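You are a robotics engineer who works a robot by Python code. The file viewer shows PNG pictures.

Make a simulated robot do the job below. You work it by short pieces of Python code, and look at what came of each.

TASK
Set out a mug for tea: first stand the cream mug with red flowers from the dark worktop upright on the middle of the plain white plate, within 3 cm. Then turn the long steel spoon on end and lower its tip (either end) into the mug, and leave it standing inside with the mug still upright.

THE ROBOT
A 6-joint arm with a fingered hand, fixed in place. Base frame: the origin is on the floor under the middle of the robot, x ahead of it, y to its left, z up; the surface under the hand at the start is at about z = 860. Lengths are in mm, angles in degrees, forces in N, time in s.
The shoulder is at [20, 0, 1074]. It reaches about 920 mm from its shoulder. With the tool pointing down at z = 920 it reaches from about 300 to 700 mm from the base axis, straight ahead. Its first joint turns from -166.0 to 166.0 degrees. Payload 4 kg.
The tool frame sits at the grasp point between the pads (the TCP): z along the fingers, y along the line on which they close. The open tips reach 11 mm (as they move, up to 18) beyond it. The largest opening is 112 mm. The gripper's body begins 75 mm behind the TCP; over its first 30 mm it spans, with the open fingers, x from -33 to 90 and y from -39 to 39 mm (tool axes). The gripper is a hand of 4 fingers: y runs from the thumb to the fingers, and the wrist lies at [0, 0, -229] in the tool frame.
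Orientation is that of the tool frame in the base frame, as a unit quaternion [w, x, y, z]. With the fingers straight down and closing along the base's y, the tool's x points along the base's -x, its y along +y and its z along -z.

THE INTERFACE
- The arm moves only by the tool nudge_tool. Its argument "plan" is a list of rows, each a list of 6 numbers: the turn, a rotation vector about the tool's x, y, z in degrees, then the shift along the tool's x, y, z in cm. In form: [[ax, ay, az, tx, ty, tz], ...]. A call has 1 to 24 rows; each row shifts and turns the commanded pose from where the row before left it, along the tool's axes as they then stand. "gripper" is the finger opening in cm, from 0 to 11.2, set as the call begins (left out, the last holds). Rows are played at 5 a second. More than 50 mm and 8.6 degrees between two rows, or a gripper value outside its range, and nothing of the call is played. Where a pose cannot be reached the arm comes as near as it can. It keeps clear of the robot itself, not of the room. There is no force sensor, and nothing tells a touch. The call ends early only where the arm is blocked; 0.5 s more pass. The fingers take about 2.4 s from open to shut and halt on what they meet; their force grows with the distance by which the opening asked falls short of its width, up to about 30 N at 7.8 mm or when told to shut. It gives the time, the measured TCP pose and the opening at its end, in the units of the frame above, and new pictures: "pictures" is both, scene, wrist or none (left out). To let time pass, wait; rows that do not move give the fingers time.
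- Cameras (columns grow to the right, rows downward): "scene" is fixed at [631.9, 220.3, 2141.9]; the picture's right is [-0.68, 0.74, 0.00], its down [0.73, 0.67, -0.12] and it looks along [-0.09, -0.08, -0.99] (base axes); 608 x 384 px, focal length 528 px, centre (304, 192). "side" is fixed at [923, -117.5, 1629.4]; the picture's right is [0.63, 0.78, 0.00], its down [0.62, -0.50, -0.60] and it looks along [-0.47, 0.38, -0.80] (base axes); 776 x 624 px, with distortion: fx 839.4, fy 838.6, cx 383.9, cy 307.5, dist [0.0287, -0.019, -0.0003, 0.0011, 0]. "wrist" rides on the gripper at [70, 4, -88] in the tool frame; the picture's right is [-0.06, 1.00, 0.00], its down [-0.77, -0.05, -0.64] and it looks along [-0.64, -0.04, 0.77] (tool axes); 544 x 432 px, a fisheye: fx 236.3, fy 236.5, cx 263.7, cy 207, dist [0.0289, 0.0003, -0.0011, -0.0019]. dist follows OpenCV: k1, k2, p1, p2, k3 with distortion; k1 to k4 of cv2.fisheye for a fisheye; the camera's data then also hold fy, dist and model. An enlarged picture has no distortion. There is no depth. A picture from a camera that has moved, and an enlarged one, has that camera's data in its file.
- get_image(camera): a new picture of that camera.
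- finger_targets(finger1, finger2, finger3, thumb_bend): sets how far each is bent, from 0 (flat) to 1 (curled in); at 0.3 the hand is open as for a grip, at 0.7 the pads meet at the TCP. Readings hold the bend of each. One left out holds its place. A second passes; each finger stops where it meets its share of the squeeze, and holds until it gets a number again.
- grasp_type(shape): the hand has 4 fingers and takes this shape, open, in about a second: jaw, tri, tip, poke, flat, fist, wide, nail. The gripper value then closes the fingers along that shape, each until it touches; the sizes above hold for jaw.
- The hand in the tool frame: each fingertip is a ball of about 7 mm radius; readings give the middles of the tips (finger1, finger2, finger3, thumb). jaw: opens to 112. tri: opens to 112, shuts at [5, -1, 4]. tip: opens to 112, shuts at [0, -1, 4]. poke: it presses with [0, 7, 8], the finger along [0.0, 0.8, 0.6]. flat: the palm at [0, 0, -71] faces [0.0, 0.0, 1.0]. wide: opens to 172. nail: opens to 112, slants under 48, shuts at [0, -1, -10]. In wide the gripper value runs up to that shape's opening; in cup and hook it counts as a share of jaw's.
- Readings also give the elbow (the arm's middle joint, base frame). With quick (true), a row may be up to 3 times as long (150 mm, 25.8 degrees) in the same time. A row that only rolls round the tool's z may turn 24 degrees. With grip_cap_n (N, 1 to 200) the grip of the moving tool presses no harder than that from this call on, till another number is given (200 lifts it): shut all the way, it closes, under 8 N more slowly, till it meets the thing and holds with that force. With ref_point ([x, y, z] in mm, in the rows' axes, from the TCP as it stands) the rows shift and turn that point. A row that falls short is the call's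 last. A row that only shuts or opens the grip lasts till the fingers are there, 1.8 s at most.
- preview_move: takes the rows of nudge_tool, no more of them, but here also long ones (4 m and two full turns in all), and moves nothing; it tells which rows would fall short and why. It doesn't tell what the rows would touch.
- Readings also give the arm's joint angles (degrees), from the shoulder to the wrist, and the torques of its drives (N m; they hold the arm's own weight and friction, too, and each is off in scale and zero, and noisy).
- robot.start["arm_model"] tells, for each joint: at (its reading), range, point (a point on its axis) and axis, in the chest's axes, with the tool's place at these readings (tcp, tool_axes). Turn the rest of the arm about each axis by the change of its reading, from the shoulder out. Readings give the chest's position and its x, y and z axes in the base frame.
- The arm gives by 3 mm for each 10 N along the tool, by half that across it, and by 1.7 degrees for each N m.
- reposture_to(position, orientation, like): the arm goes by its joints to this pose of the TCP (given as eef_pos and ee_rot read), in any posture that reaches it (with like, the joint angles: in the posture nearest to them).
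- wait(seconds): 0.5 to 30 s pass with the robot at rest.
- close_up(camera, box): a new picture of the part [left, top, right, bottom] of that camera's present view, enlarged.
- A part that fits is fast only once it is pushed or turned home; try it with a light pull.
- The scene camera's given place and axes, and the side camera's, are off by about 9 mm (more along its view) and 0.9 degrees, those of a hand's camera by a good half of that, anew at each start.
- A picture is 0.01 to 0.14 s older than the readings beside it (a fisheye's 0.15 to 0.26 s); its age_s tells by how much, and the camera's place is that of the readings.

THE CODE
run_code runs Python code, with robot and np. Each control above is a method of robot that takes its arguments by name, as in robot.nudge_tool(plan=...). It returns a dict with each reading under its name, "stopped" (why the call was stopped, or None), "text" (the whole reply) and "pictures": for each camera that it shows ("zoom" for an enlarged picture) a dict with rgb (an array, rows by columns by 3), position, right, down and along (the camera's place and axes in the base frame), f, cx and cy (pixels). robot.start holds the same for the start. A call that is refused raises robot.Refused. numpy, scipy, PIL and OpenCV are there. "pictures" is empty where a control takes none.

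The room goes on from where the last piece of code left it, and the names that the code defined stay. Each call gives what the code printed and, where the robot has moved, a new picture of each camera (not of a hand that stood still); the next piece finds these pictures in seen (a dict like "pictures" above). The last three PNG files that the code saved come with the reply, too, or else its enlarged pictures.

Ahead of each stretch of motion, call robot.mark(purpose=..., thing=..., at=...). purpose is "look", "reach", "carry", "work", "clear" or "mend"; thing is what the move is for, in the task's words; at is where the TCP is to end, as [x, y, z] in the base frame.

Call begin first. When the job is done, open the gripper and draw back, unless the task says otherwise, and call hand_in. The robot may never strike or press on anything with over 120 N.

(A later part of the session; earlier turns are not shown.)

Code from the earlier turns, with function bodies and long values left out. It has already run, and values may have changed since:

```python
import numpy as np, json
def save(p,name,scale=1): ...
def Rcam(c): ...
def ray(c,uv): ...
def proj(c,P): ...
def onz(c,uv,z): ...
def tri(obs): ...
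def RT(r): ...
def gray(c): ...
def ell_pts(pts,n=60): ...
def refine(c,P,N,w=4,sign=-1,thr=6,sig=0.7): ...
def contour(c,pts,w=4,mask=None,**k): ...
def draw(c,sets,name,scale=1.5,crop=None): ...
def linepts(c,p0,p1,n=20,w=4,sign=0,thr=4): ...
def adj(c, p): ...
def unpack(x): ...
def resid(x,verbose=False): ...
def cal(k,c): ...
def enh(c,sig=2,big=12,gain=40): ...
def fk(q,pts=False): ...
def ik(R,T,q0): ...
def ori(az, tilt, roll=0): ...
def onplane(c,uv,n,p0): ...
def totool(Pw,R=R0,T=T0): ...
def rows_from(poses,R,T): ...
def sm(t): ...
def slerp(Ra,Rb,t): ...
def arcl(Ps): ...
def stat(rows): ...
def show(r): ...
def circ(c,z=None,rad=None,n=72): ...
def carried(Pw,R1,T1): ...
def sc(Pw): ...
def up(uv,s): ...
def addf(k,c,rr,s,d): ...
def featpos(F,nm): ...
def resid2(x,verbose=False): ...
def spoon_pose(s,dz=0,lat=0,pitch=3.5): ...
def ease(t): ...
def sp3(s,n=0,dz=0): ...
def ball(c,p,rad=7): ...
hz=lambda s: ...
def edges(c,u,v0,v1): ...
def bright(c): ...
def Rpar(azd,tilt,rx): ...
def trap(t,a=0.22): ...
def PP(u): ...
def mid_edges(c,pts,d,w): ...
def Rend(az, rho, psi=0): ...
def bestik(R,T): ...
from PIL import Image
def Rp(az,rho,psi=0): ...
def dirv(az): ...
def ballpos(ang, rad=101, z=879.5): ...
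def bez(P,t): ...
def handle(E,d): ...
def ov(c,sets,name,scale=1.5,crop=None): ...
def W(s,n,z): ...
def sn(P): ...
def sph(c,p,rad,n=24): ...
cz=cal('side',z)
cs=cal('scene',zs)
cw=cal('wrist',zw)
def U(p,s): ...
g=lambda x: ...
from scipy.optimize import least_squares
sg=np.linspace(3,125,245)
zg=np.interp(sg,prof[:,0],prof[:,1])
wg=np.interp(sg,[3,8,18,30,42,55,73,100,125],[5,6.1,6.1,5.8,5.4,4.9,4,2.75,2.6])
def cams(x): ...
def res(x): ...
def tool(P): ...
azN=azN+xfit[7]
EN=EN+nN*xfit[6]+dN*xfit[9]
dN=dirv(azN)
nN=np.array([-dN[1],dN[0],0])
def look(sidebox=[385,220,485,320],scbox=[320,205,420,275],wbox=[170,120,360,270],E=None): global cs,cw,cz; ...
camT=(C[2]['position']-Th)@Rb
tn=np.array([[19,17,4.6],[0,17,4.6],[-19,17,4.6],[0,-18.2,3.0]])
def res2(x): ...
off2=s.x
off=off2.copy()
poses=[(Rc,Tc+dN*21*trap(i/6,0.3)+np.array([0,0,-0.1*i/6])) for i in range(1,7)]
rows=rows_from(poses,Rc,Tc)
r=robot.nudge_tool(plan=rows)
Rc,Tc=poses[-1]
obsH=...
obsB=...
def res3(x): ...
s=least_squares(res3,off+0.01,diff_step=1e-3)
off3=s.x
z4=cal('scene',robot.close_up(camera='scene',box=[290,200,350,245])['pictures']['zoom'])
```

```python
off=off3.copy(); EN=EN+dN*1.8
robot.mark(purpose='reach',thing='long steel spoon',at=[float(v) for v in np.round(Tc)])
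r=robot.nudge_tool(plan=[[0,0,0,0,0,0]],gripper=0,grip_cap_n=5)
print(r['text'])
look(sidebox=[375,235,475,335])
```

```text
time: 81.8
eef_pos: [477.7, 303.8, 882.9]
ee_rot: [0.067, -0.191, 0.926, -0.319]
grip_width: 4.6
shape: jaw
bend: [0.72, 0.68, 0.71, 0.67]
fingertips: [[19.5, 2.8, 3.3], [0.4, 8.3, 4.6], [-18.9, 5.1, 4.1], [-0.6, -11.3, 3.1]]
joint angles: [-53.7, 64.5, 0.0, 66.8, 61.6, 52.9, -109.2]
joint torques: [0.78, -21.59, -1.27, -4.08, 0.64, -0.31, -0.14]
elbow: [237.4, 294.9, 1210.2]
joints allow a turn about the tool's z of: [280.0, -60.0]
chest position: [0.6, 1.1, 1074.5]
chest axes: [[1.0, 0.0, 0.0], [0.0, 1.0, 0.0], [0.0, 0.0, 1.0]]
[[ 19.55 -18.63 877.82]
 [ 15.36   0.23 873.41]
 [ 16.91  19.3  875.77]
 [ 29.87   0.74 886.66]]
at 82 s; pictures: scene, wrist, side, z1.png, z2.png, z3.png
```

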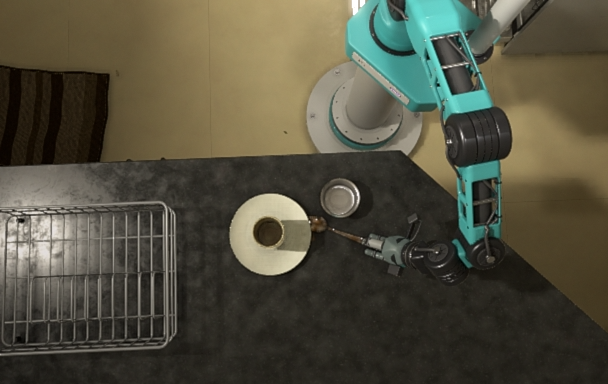

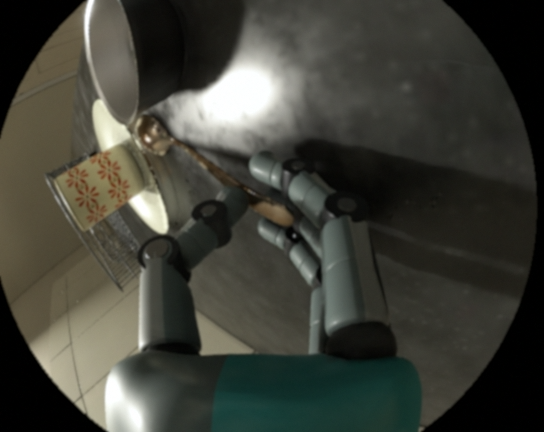

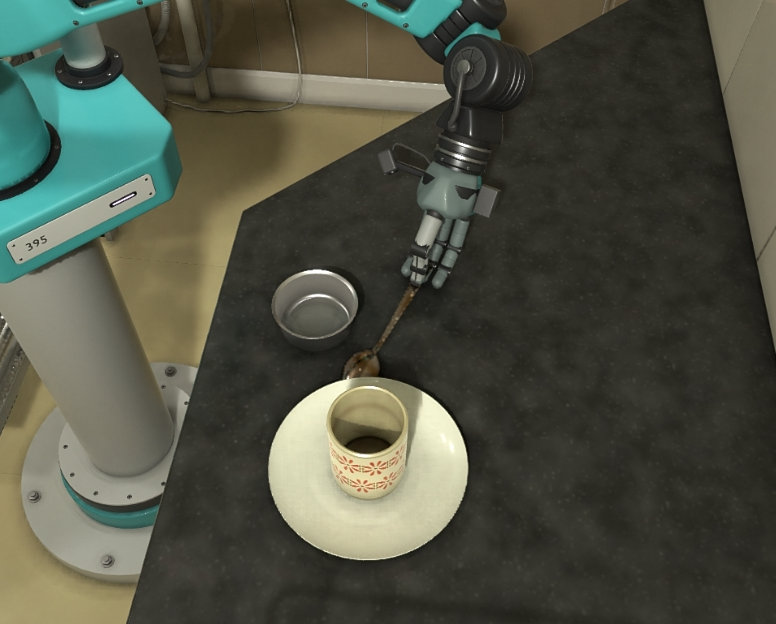

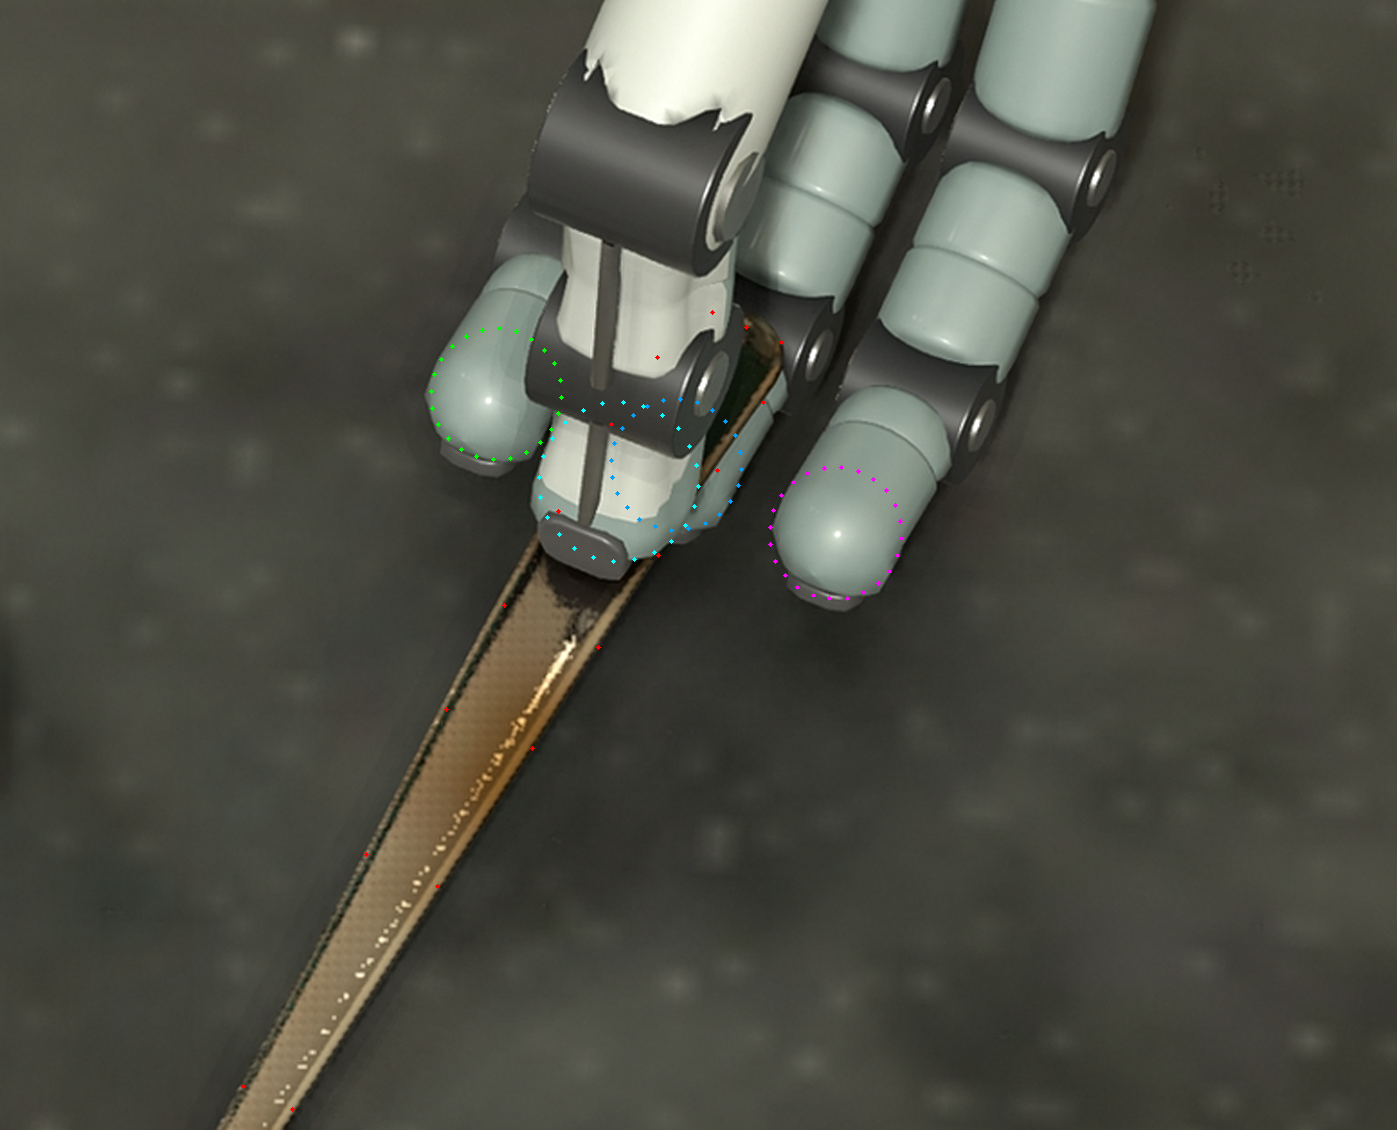

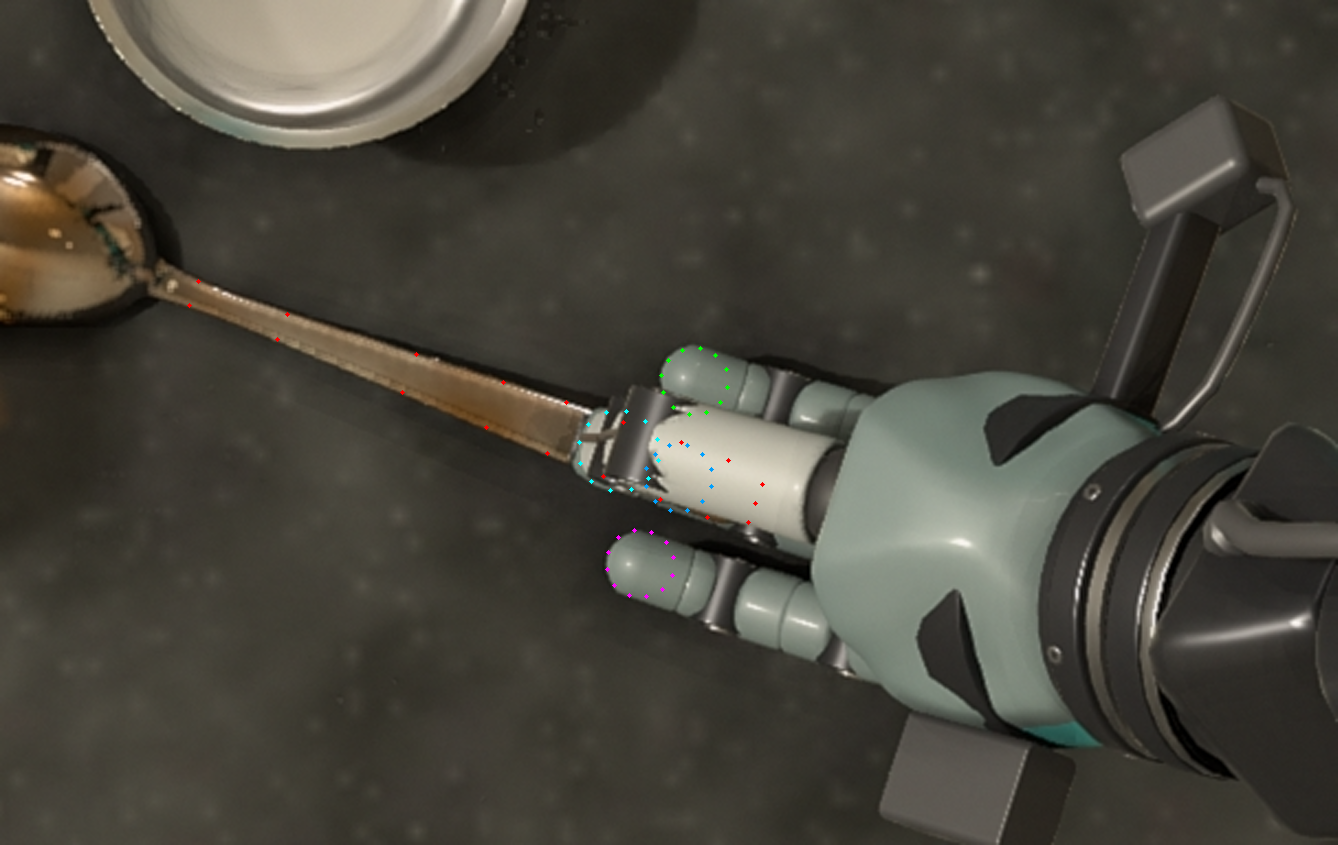

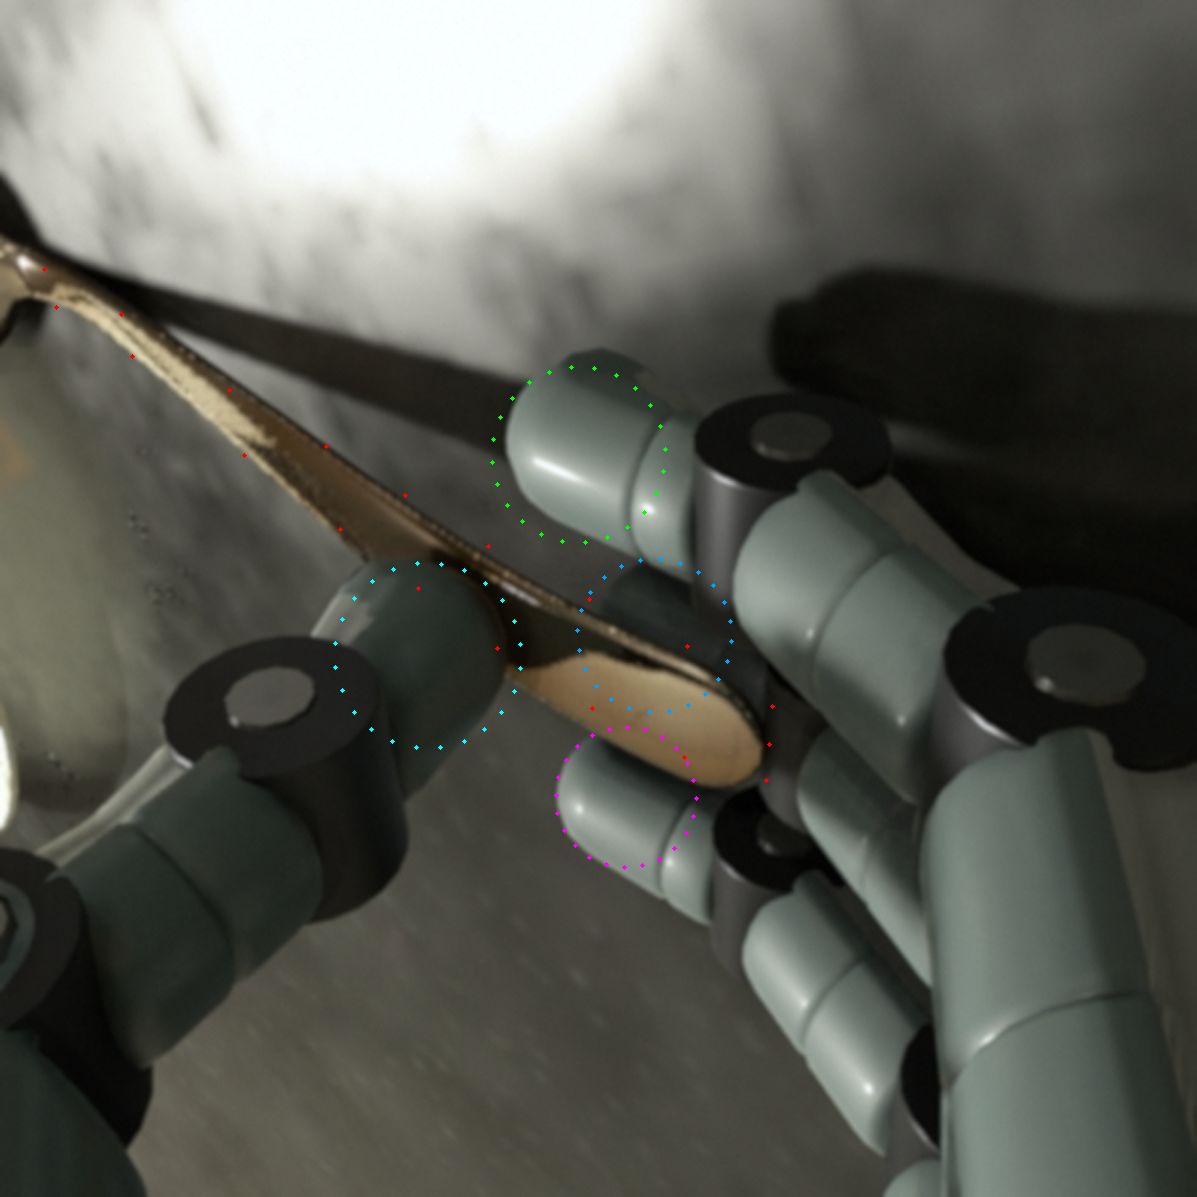

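```python
from scipy.interpolate import PchipInterpolator, CubicSpline
pin=np.array([0,-1,3.8]); p0=sn(Rc@pin+Tc+off)[0]; print(p0)
way=np.array([[p0[0],p0[2],38],[10,886,38],[1,901,37],[3,930,35],[16,961,32],[37,988,28],[62,1009,24],[84,1023,20],[96,1036,16]])
L=np.r_[0,np.cumsum(np.linalg.norm(np.diff(way[:,:2],axis=0),axis=1))]
spl=CubicSpline(L,way)
def liftpose(l):
    s_,z_,rho=spl(l); R=Rp(azN+2,rho,0); return R,W(s_,p0[1],z_)-R@pin-off
n=12; poses=[liftpose(L[4]*trap(i/n,0.25)) for i in range(1,n+1)]
q=np.array(r['joint angles'],float)
for l in np.linspace(0,L[-1],14):
    q,e=ik(*liftpose(l),q); print(np.round(spl(l)),np.round(q).astype(int).tolist(),round(e,1))
rows=rows_from(poses,Rc,Tc); stat(rows)
pv=robot.preview_move(plan=rows)['text']; print(pv)
if 'every row is in reach' in pv:
    robot.mark(purpose='carry',thing='long steel spoon',at=[float(v) for v in np.round(poses[-1][1])])
    r=robot.nudge_tool(plan=rows); Rc,Tc=poses[-1]
    print(r['text']); print(Tc)
    save(robot.close_up(camera='side',box=[320,190,520,400])['pictures']['zoom'],'z1.png',1.5)
    save(robot.close_up(camera='scene',box=[300,195,420,275])['pictures']['zoom'],'z2.png',2)
    save(robot.close_up(camera='wrist',box=[170,120,360,270])['pictures']['zoom'],'z3.png',2.2)
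```

```text
[ 22.19   0.47 879.77]
[ 22. 880.  38.] [-54, 64, 0, 68, 61, 53, -109] 0.0
[  9. 887.  38.] [-55, 65, 0, 64, 65, 55, -112] 0.0
[  1. 901.  37.] [-56, 64, 0, 62, 67, 56, -115] 0.0
[  0. 917.  36.] [-55, 63, 0, 62, 68, 58, -117] 0.0
[  4. 933.  35.] [-55, 61, 0, 63, 67, 58, -117] 0.0
[  9. 948.  33.] [-54, 58, 0, 64, 66, 59, -117] 0.0
[ 16. 961.  32.] [-53, 55, 0, 66, 64, 59, -117] 0.0
[ 25. 974.  30.] [-51, 53, 0, 69, 61, 59, -116] 0.0
[ 35. 986.  28.] [-50, 50, 0, 71, 57, 60, -114] 0.0
[ 47. 997.  26.] [-48, 47, 0, 73, 54, 60, -114] 0.0
[  59. 1007.   24.] [-45, 45, 0, 75, 51, 60, -113] 0.0
[  73. 1015.   22.] [-43, 43, 0, 76, 46, 60, -111] 0.0
[  86. 1024.   20.] [-40, 40, 0, 78, 42, 61, -110] 0.0
[  96. 1036.   16.] [-37, 38, 0, 79, 36, 63, -108] 0.0
n 12 mm [ 2.  5.  9. 11. 10. 10. 11. 11. 11.  9.  5.  2.] deg [0.1 0.1 0.2 0.6 0.7 0.7 0.7 0.8 0.9 0.8 0.5 0.2]
every row is in reach
fingertips at the last pose, as now bent (base frame): [[458.0, 302.0, 961.0], [474.0, 314.0, 957.0], [492.0, 319.0, 960.0], [480.0, 298.0, 969.0]]
time: 84.7
eef_pos: [477.7, 309.2, 964.5]
ee_rot: [0.057, -0.196, 0.941, -0.269]
grip_width: 2.8
shape: jaw
bend: [0.73, 0.7, 0.72, 0.68]
fingertips: [[19.2, 1.7, 3.3], [0.7, 5.3, 4.7], [-18.7, 4.1, 3.1], [0.1, -8.8, 1.6]]
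joint angles: [-52.8, 55.9, 0.0, 65.5, 64.7, 59.1, -117.7]
joint torques: [1.13, -20.63, -1.37, -4.96, 0.58, -0.29, -0.14]
elbow: [226.7, 272.8, 1261.7]
joints allow a turn about the tool's z of: [290.0, -50.0]
chest position: [0.6, 1.1, 1074.5]
chest axes: [[1.0, 0.0, 0.0], [0.0, 1.0, 0.0], [0.0, 0.0, 1.0]]
[474.45 308.57 966.49]
at 85 s; pictures: scene, wrist, side, z1.png, z2.png, z3.png
```

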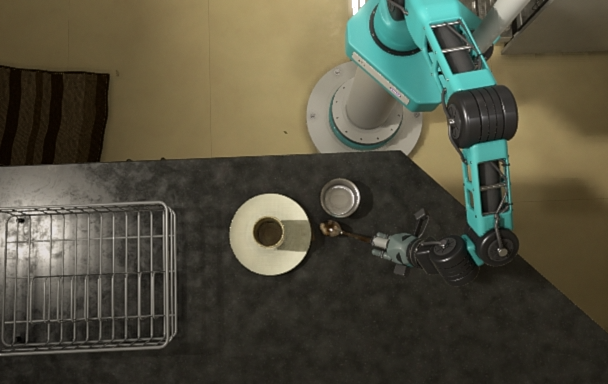

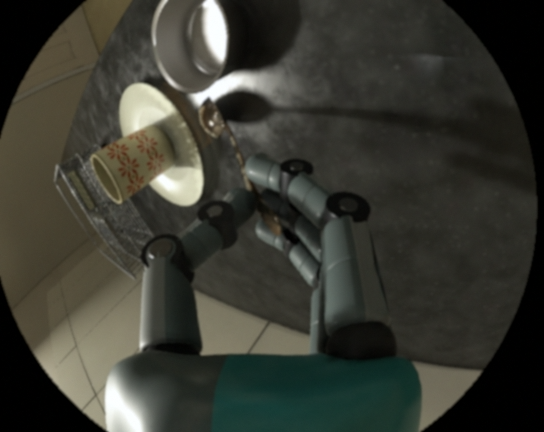

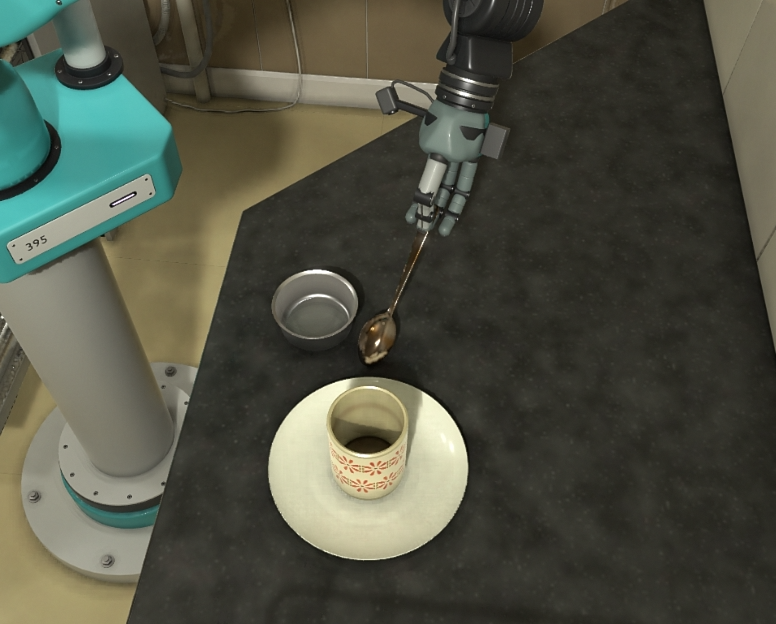

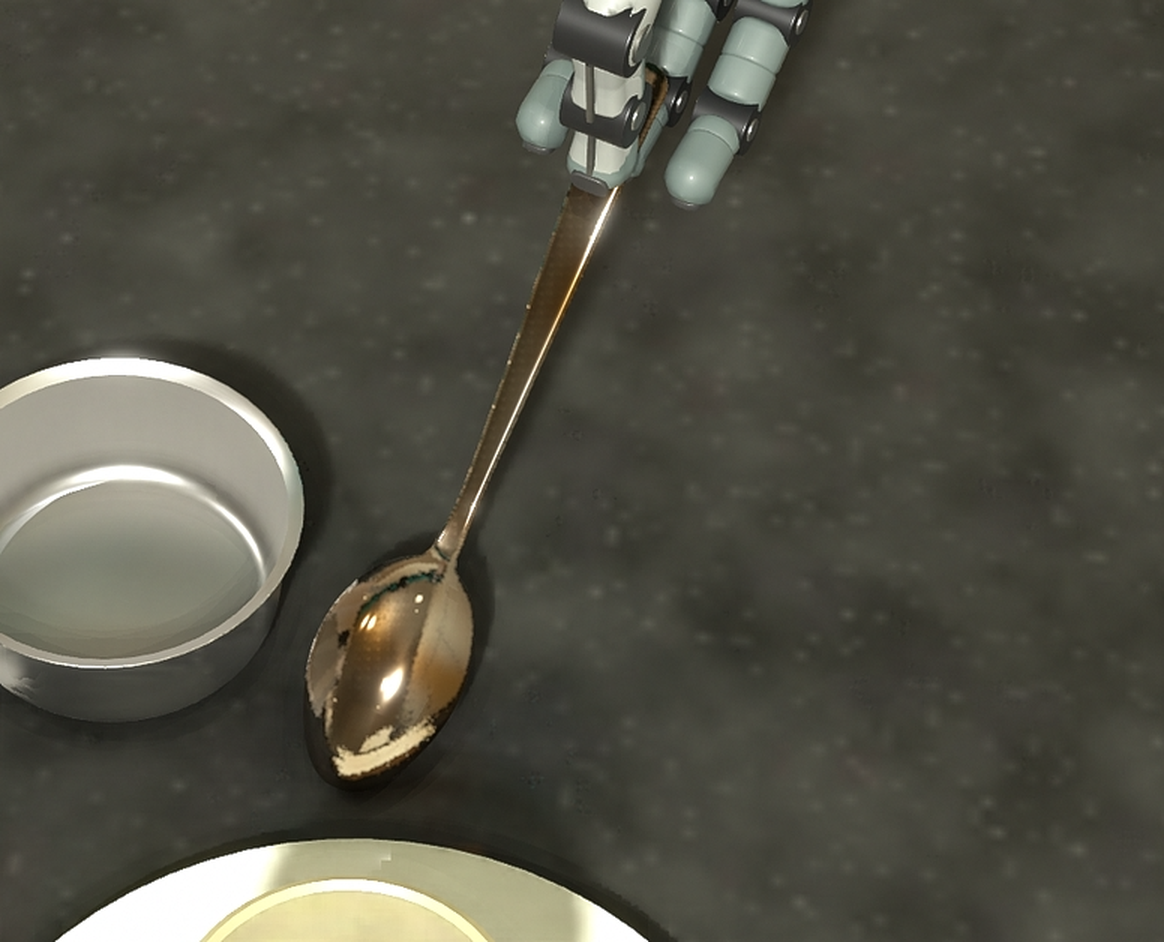

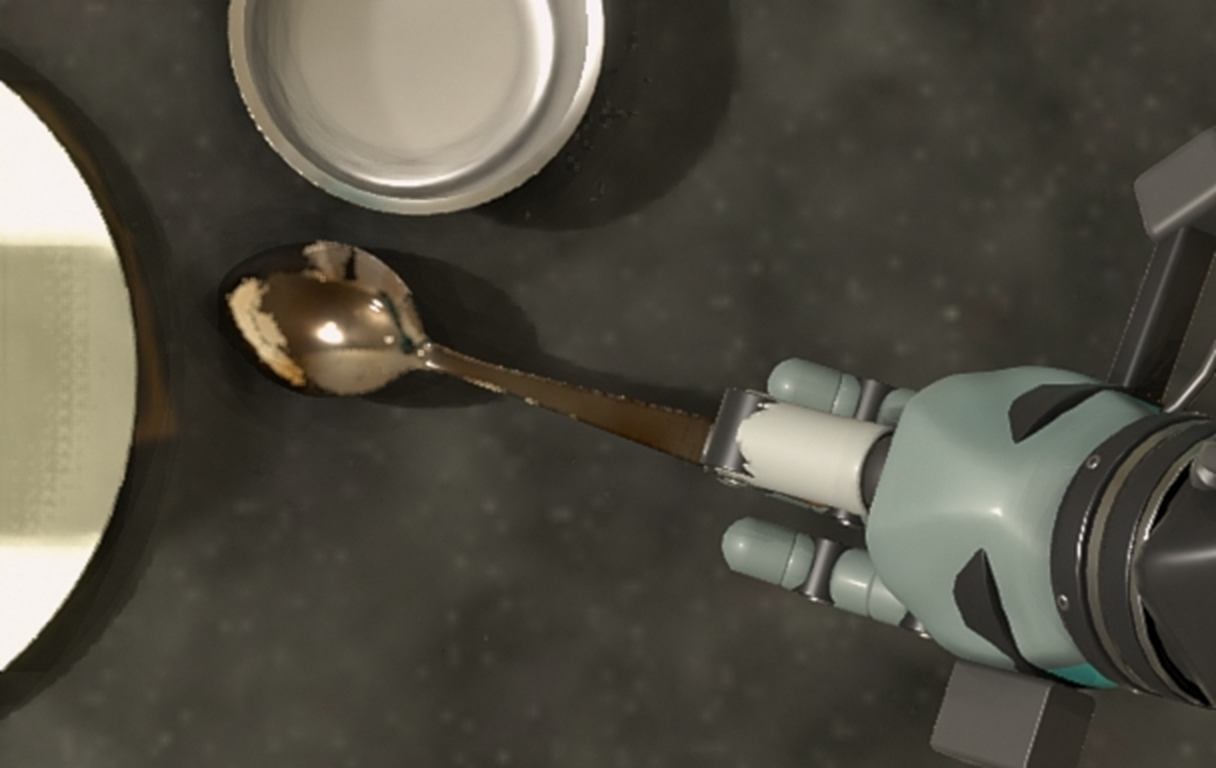

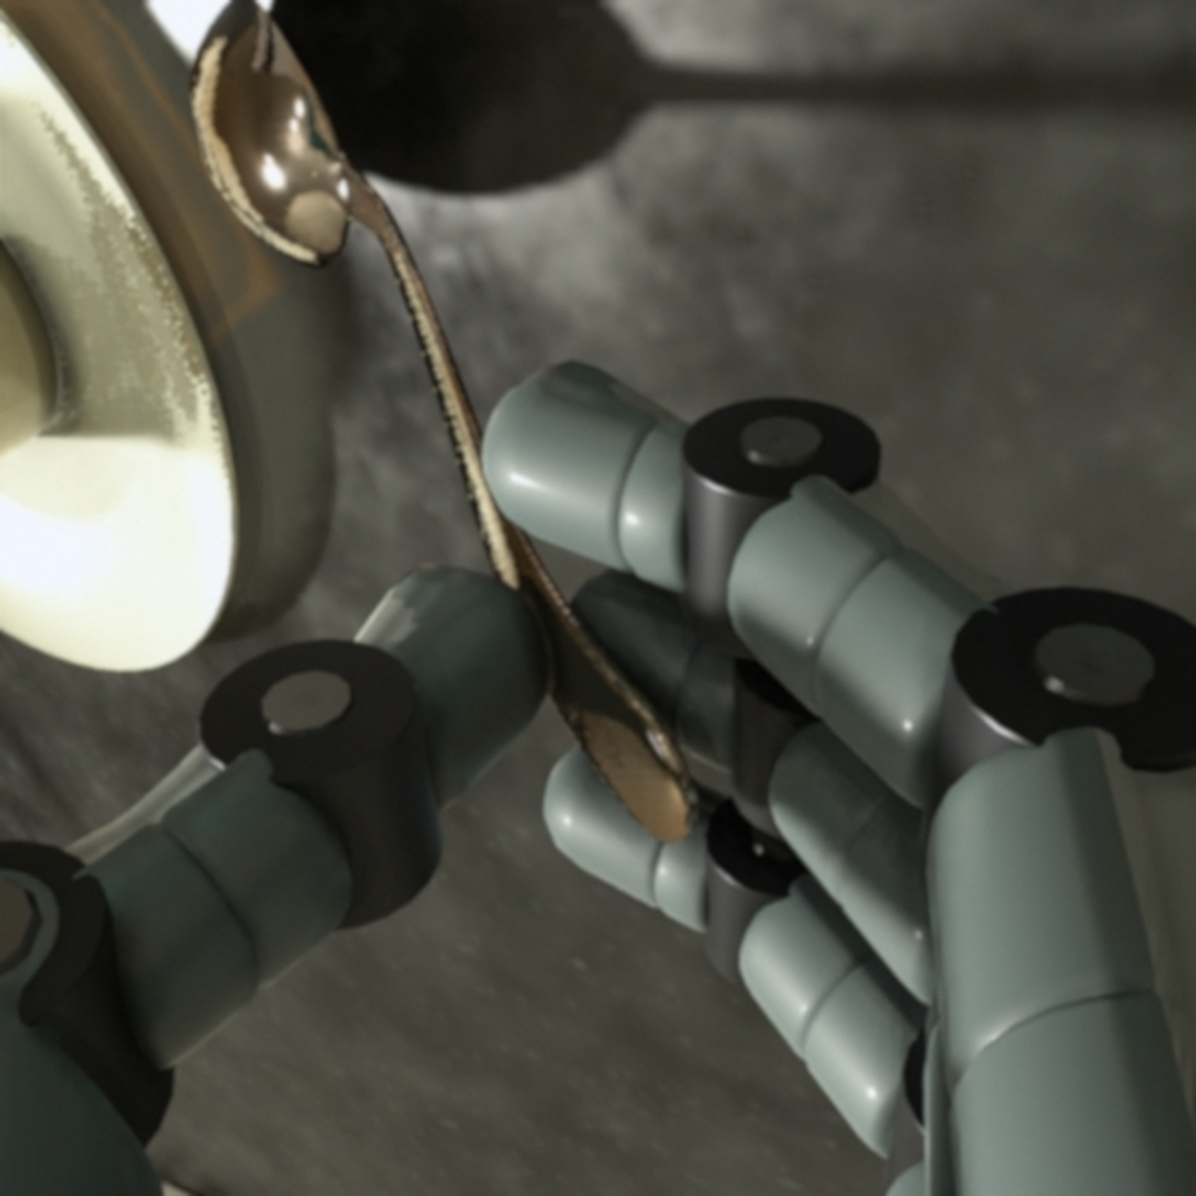

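```python
n=10; poses=[]
for i in range(1,n+1):
    u=trap(i/n,0.3); R,T=liftpose(L[4]+(L[-1]-L[4])*u); poses.append((R,T+nN*5*u+np.array([0,0,3*u])))
rows=rows_from(poses,Rc,Tc); stat(rows)
pv=robot.preview_move(plan=rows)['text']; print(pv)
def shots(sb,cb,wb=[170,120,360,270]):
    global cz,cs,cw
    cz=cal('side',robot.close_up(camera='side',box=sb)['pictures']['zoom']); save(cz,'z1.png',1.5)
    cs=cal('scene',robot.close_up(camera='scene',box=cb)['pictures']['zoom']); save(cs,'z2.png',2)
    cw=cal('wrist',robot.close_up(camera='wrist',box=wb)['pictures']['zoom']); save(cw,'z3.png',2.2)
if 'every row is in reach' in pv:
    robot.mark(purpose='carry',thing='long steel spoon',at=[float(v) for v in np.round(poses[-1][1])])
    r=robot.nudge_tool(plan=rows); Rc,Tc=poses[-1]
    print(r['text']); print(Tc)
    shots([300,160,520,380],[290,195,410,275])
```

```text
n 10 mm [ 3.  8. 14. 16. 16. 16. 16. 13.  8.  3.] deg [0.3 0.9 1.6 1.9 1.9 2.  2.4 2.5 1.9 0.7]
every row is in reach
fingertips at the last pose, as now bent (base frame): [[492.0, 229.0, 1041.0], [508.0, 240.0, 1039.0], [526.0, 246.0, 1040.0], [514.0, 227.0, 1045.0]]
time: 87.1
eef_pos: [509.6, 236.8, 1045.4]
ee_rot: [0.03, -0.203, 0.969, -0.137]
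grip_width: 2.9
shape: jaw
bend: [0.73, 0.7, 0.72, 0.68]
fingertips: [[19.2, 1.7, 3.3], [0.7, 5.3, 4.7], [-18.7, 4.1, 3.1], [0.1, -8.8, 1.6]]
joint angles: [-37.3, 38.9, 0.0, 76.5, 37.4, 63.5, -110.1]
joint torques: [0.66, -18.54, -1.39, -5.63, 0.31, -0.24, -0.15]
elbow: [235.1, 165.5, 1355.9]
joints allow a turn about the tool's z of: [280.0, -60.0]
chest position: [0.6, 1.1, 1074.5]
chest axes: [[1.0, 0.0, 0.0], [0.0, 1.0, 0.0], [0.0, 0.0, 1.0]]
[ 508.68  235.15 1045.18]
at 87 s; pictures: scene, wrist, side, z1.png, z2.png, z3.png
```

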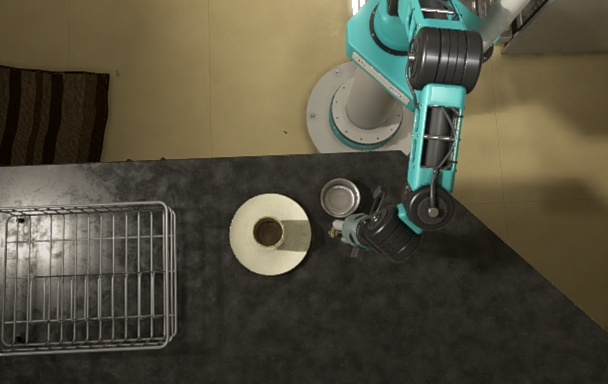

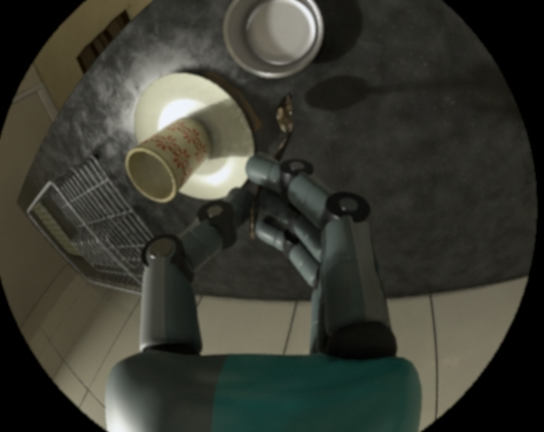

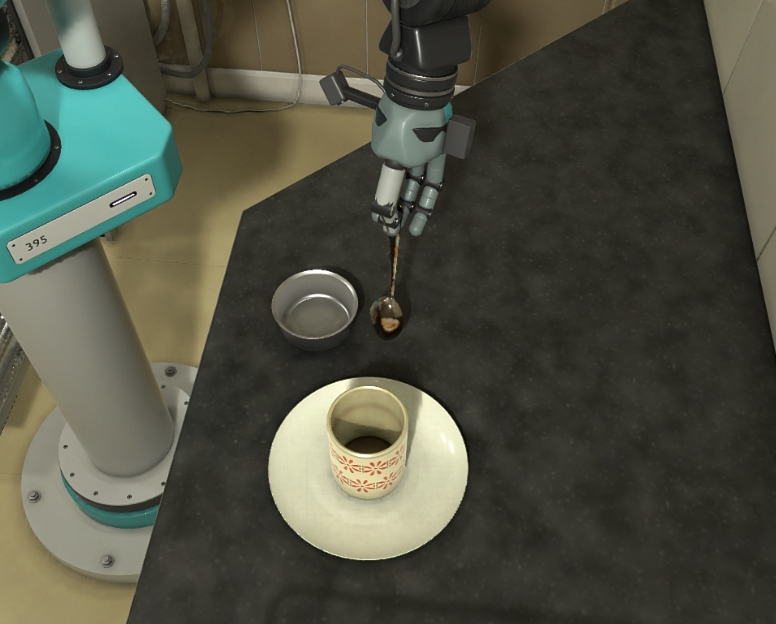

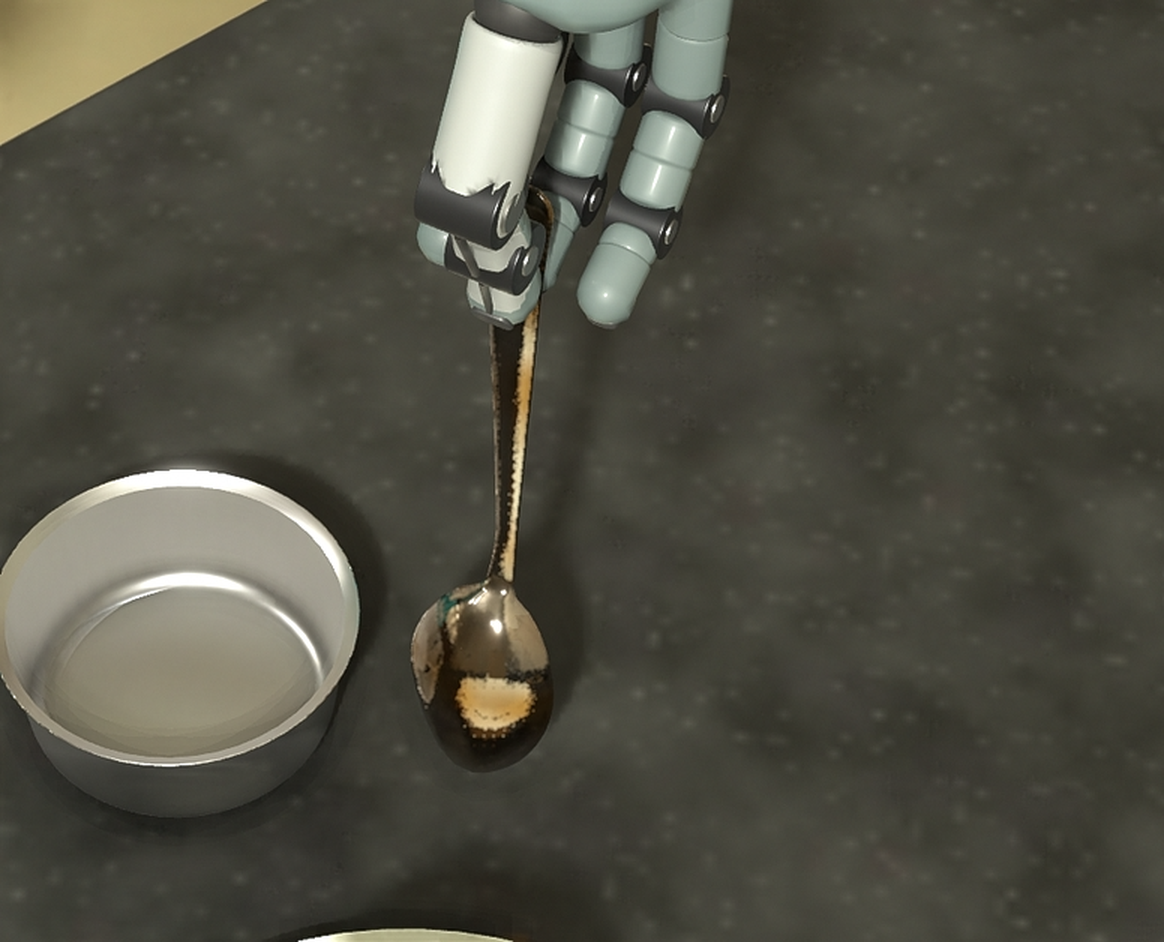

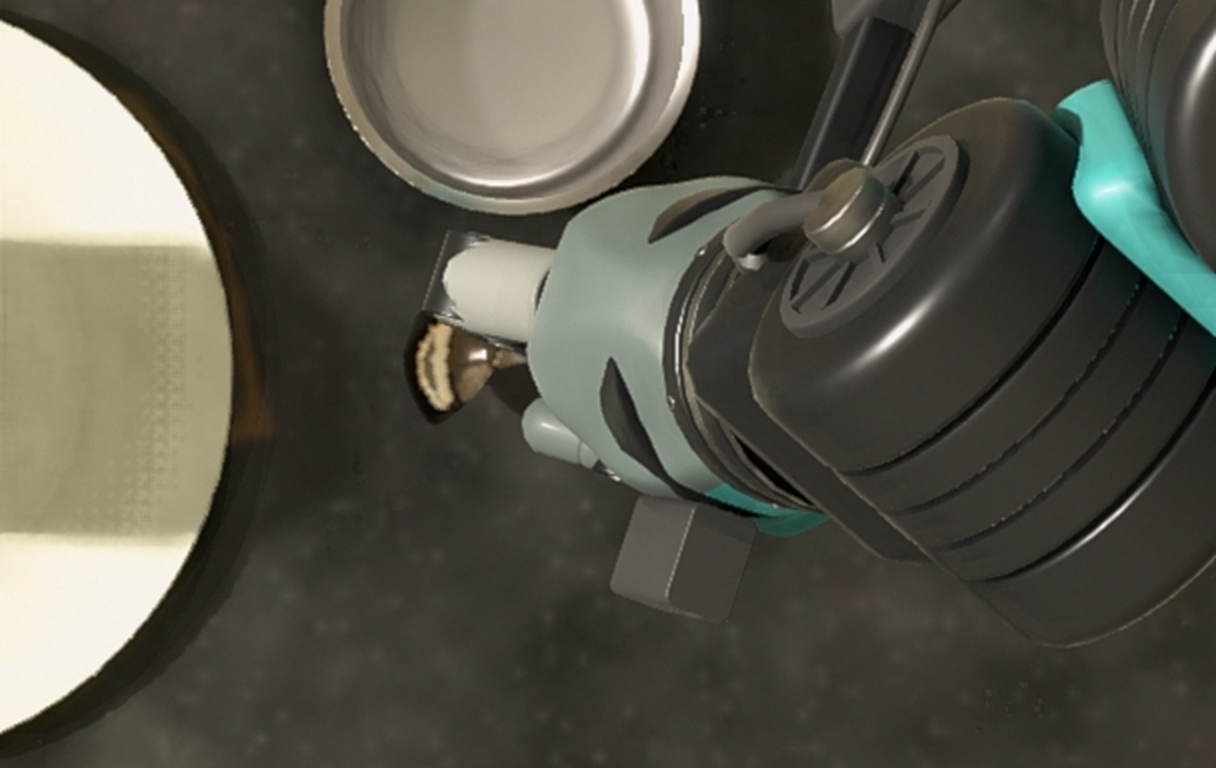

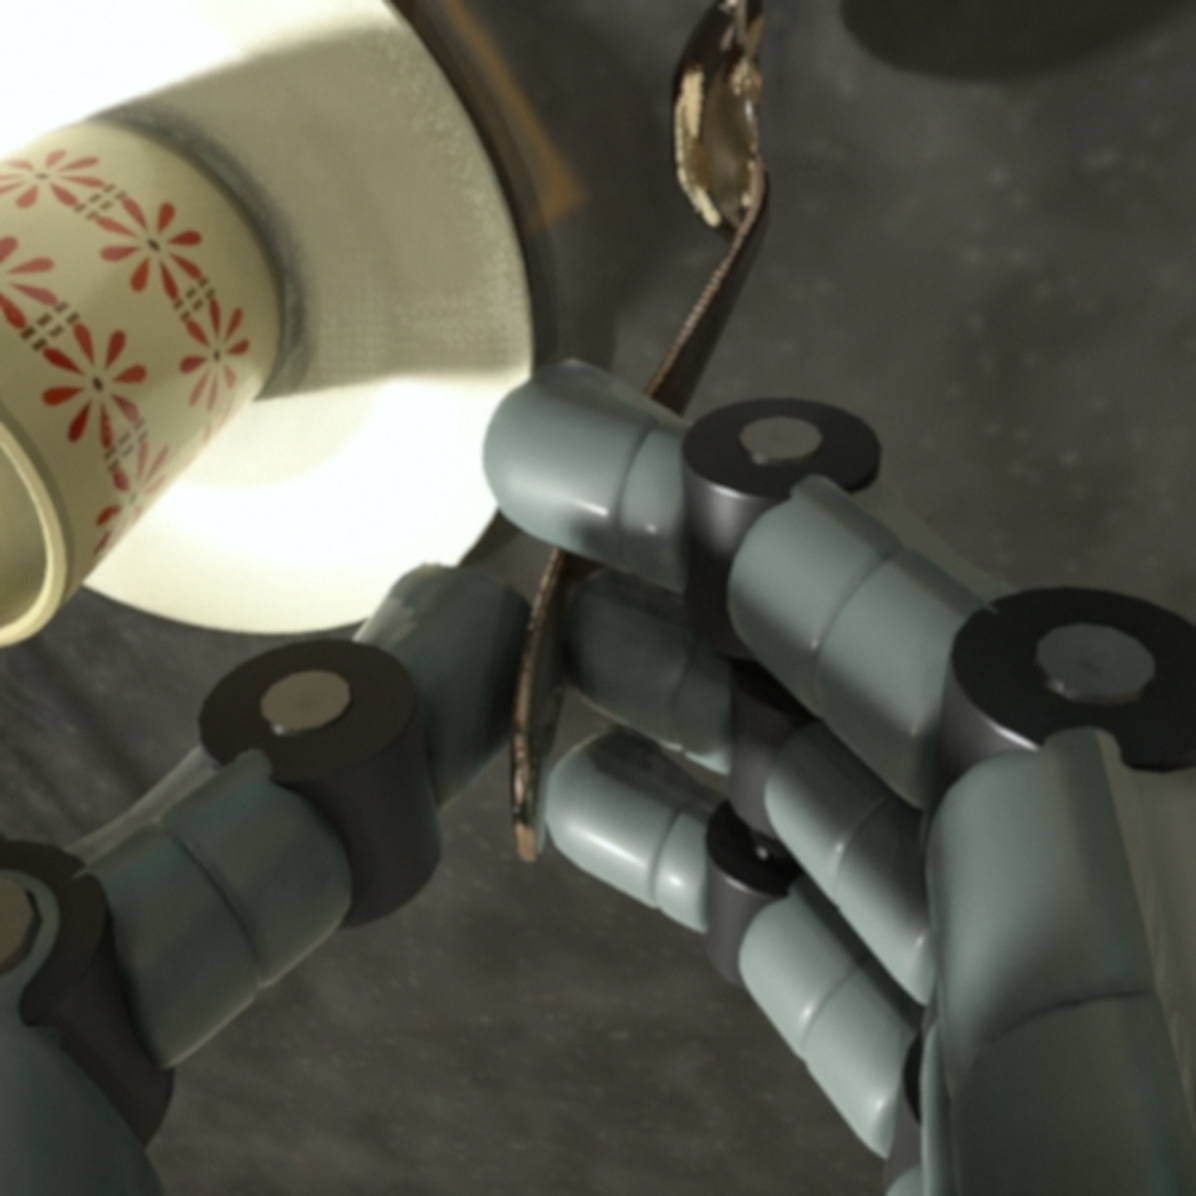

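```python
old=(cz,cs,cw)
r=robot.wait(seconds=1.5); print(r['text'])
shots([300,160,520,380],[290,195,410,275])
A=np.hstack([old[0]['rgb'][80:540,230:430],cz['rgb'][80:540,230:430]]); Image.fromarray(A).resize((A.shape[1]*3,A.shape[0]*3),Image.LANCZOS).save('z1.png')
B=np.hstack([old[2]['rgb'][:430,170:400],cw['rgb'][:430,170:400]]); Image.fromarray(B).resize((B.shape[1]*3,B.shape[0]*3),Image.LANCZOS).save('z3.png')
```

```text
time: 88.6
eef_pos: [509.7, 237.0, 1045.3]
ee_rot: [0.031, -0.202, 0.969, -0.138]
grip_width: 2.2
shape: jaw
bend: [0.73, 0.7, 0.72, 0.68]
fingertips: [[19.2, 1.7, 3.3], [0.7, 5.3, 4.7], [-18.7, 4.1, 3.1], [0.4, -7.5, 1.5]]
joint angles: [-37.3, 38.9, 0.0, 76.5, 37.4, 63.5, -110.1]
joint torques: [0.88, -18.39, -1.2, -5.49, 0.23, -0.24, -0.1]
elbow: [237.8, 166.1, 1353.3]
chest position: [0.6, 1.1, 1074.5]
chest axes: [[1.0, 0.0, 0.0], [0.0, 1.0, 0.0], [0.0, 0.0, 1.0]]
at 89 s; pictures: scene, wrist, side, z2.png, z1.png, z3.png
```

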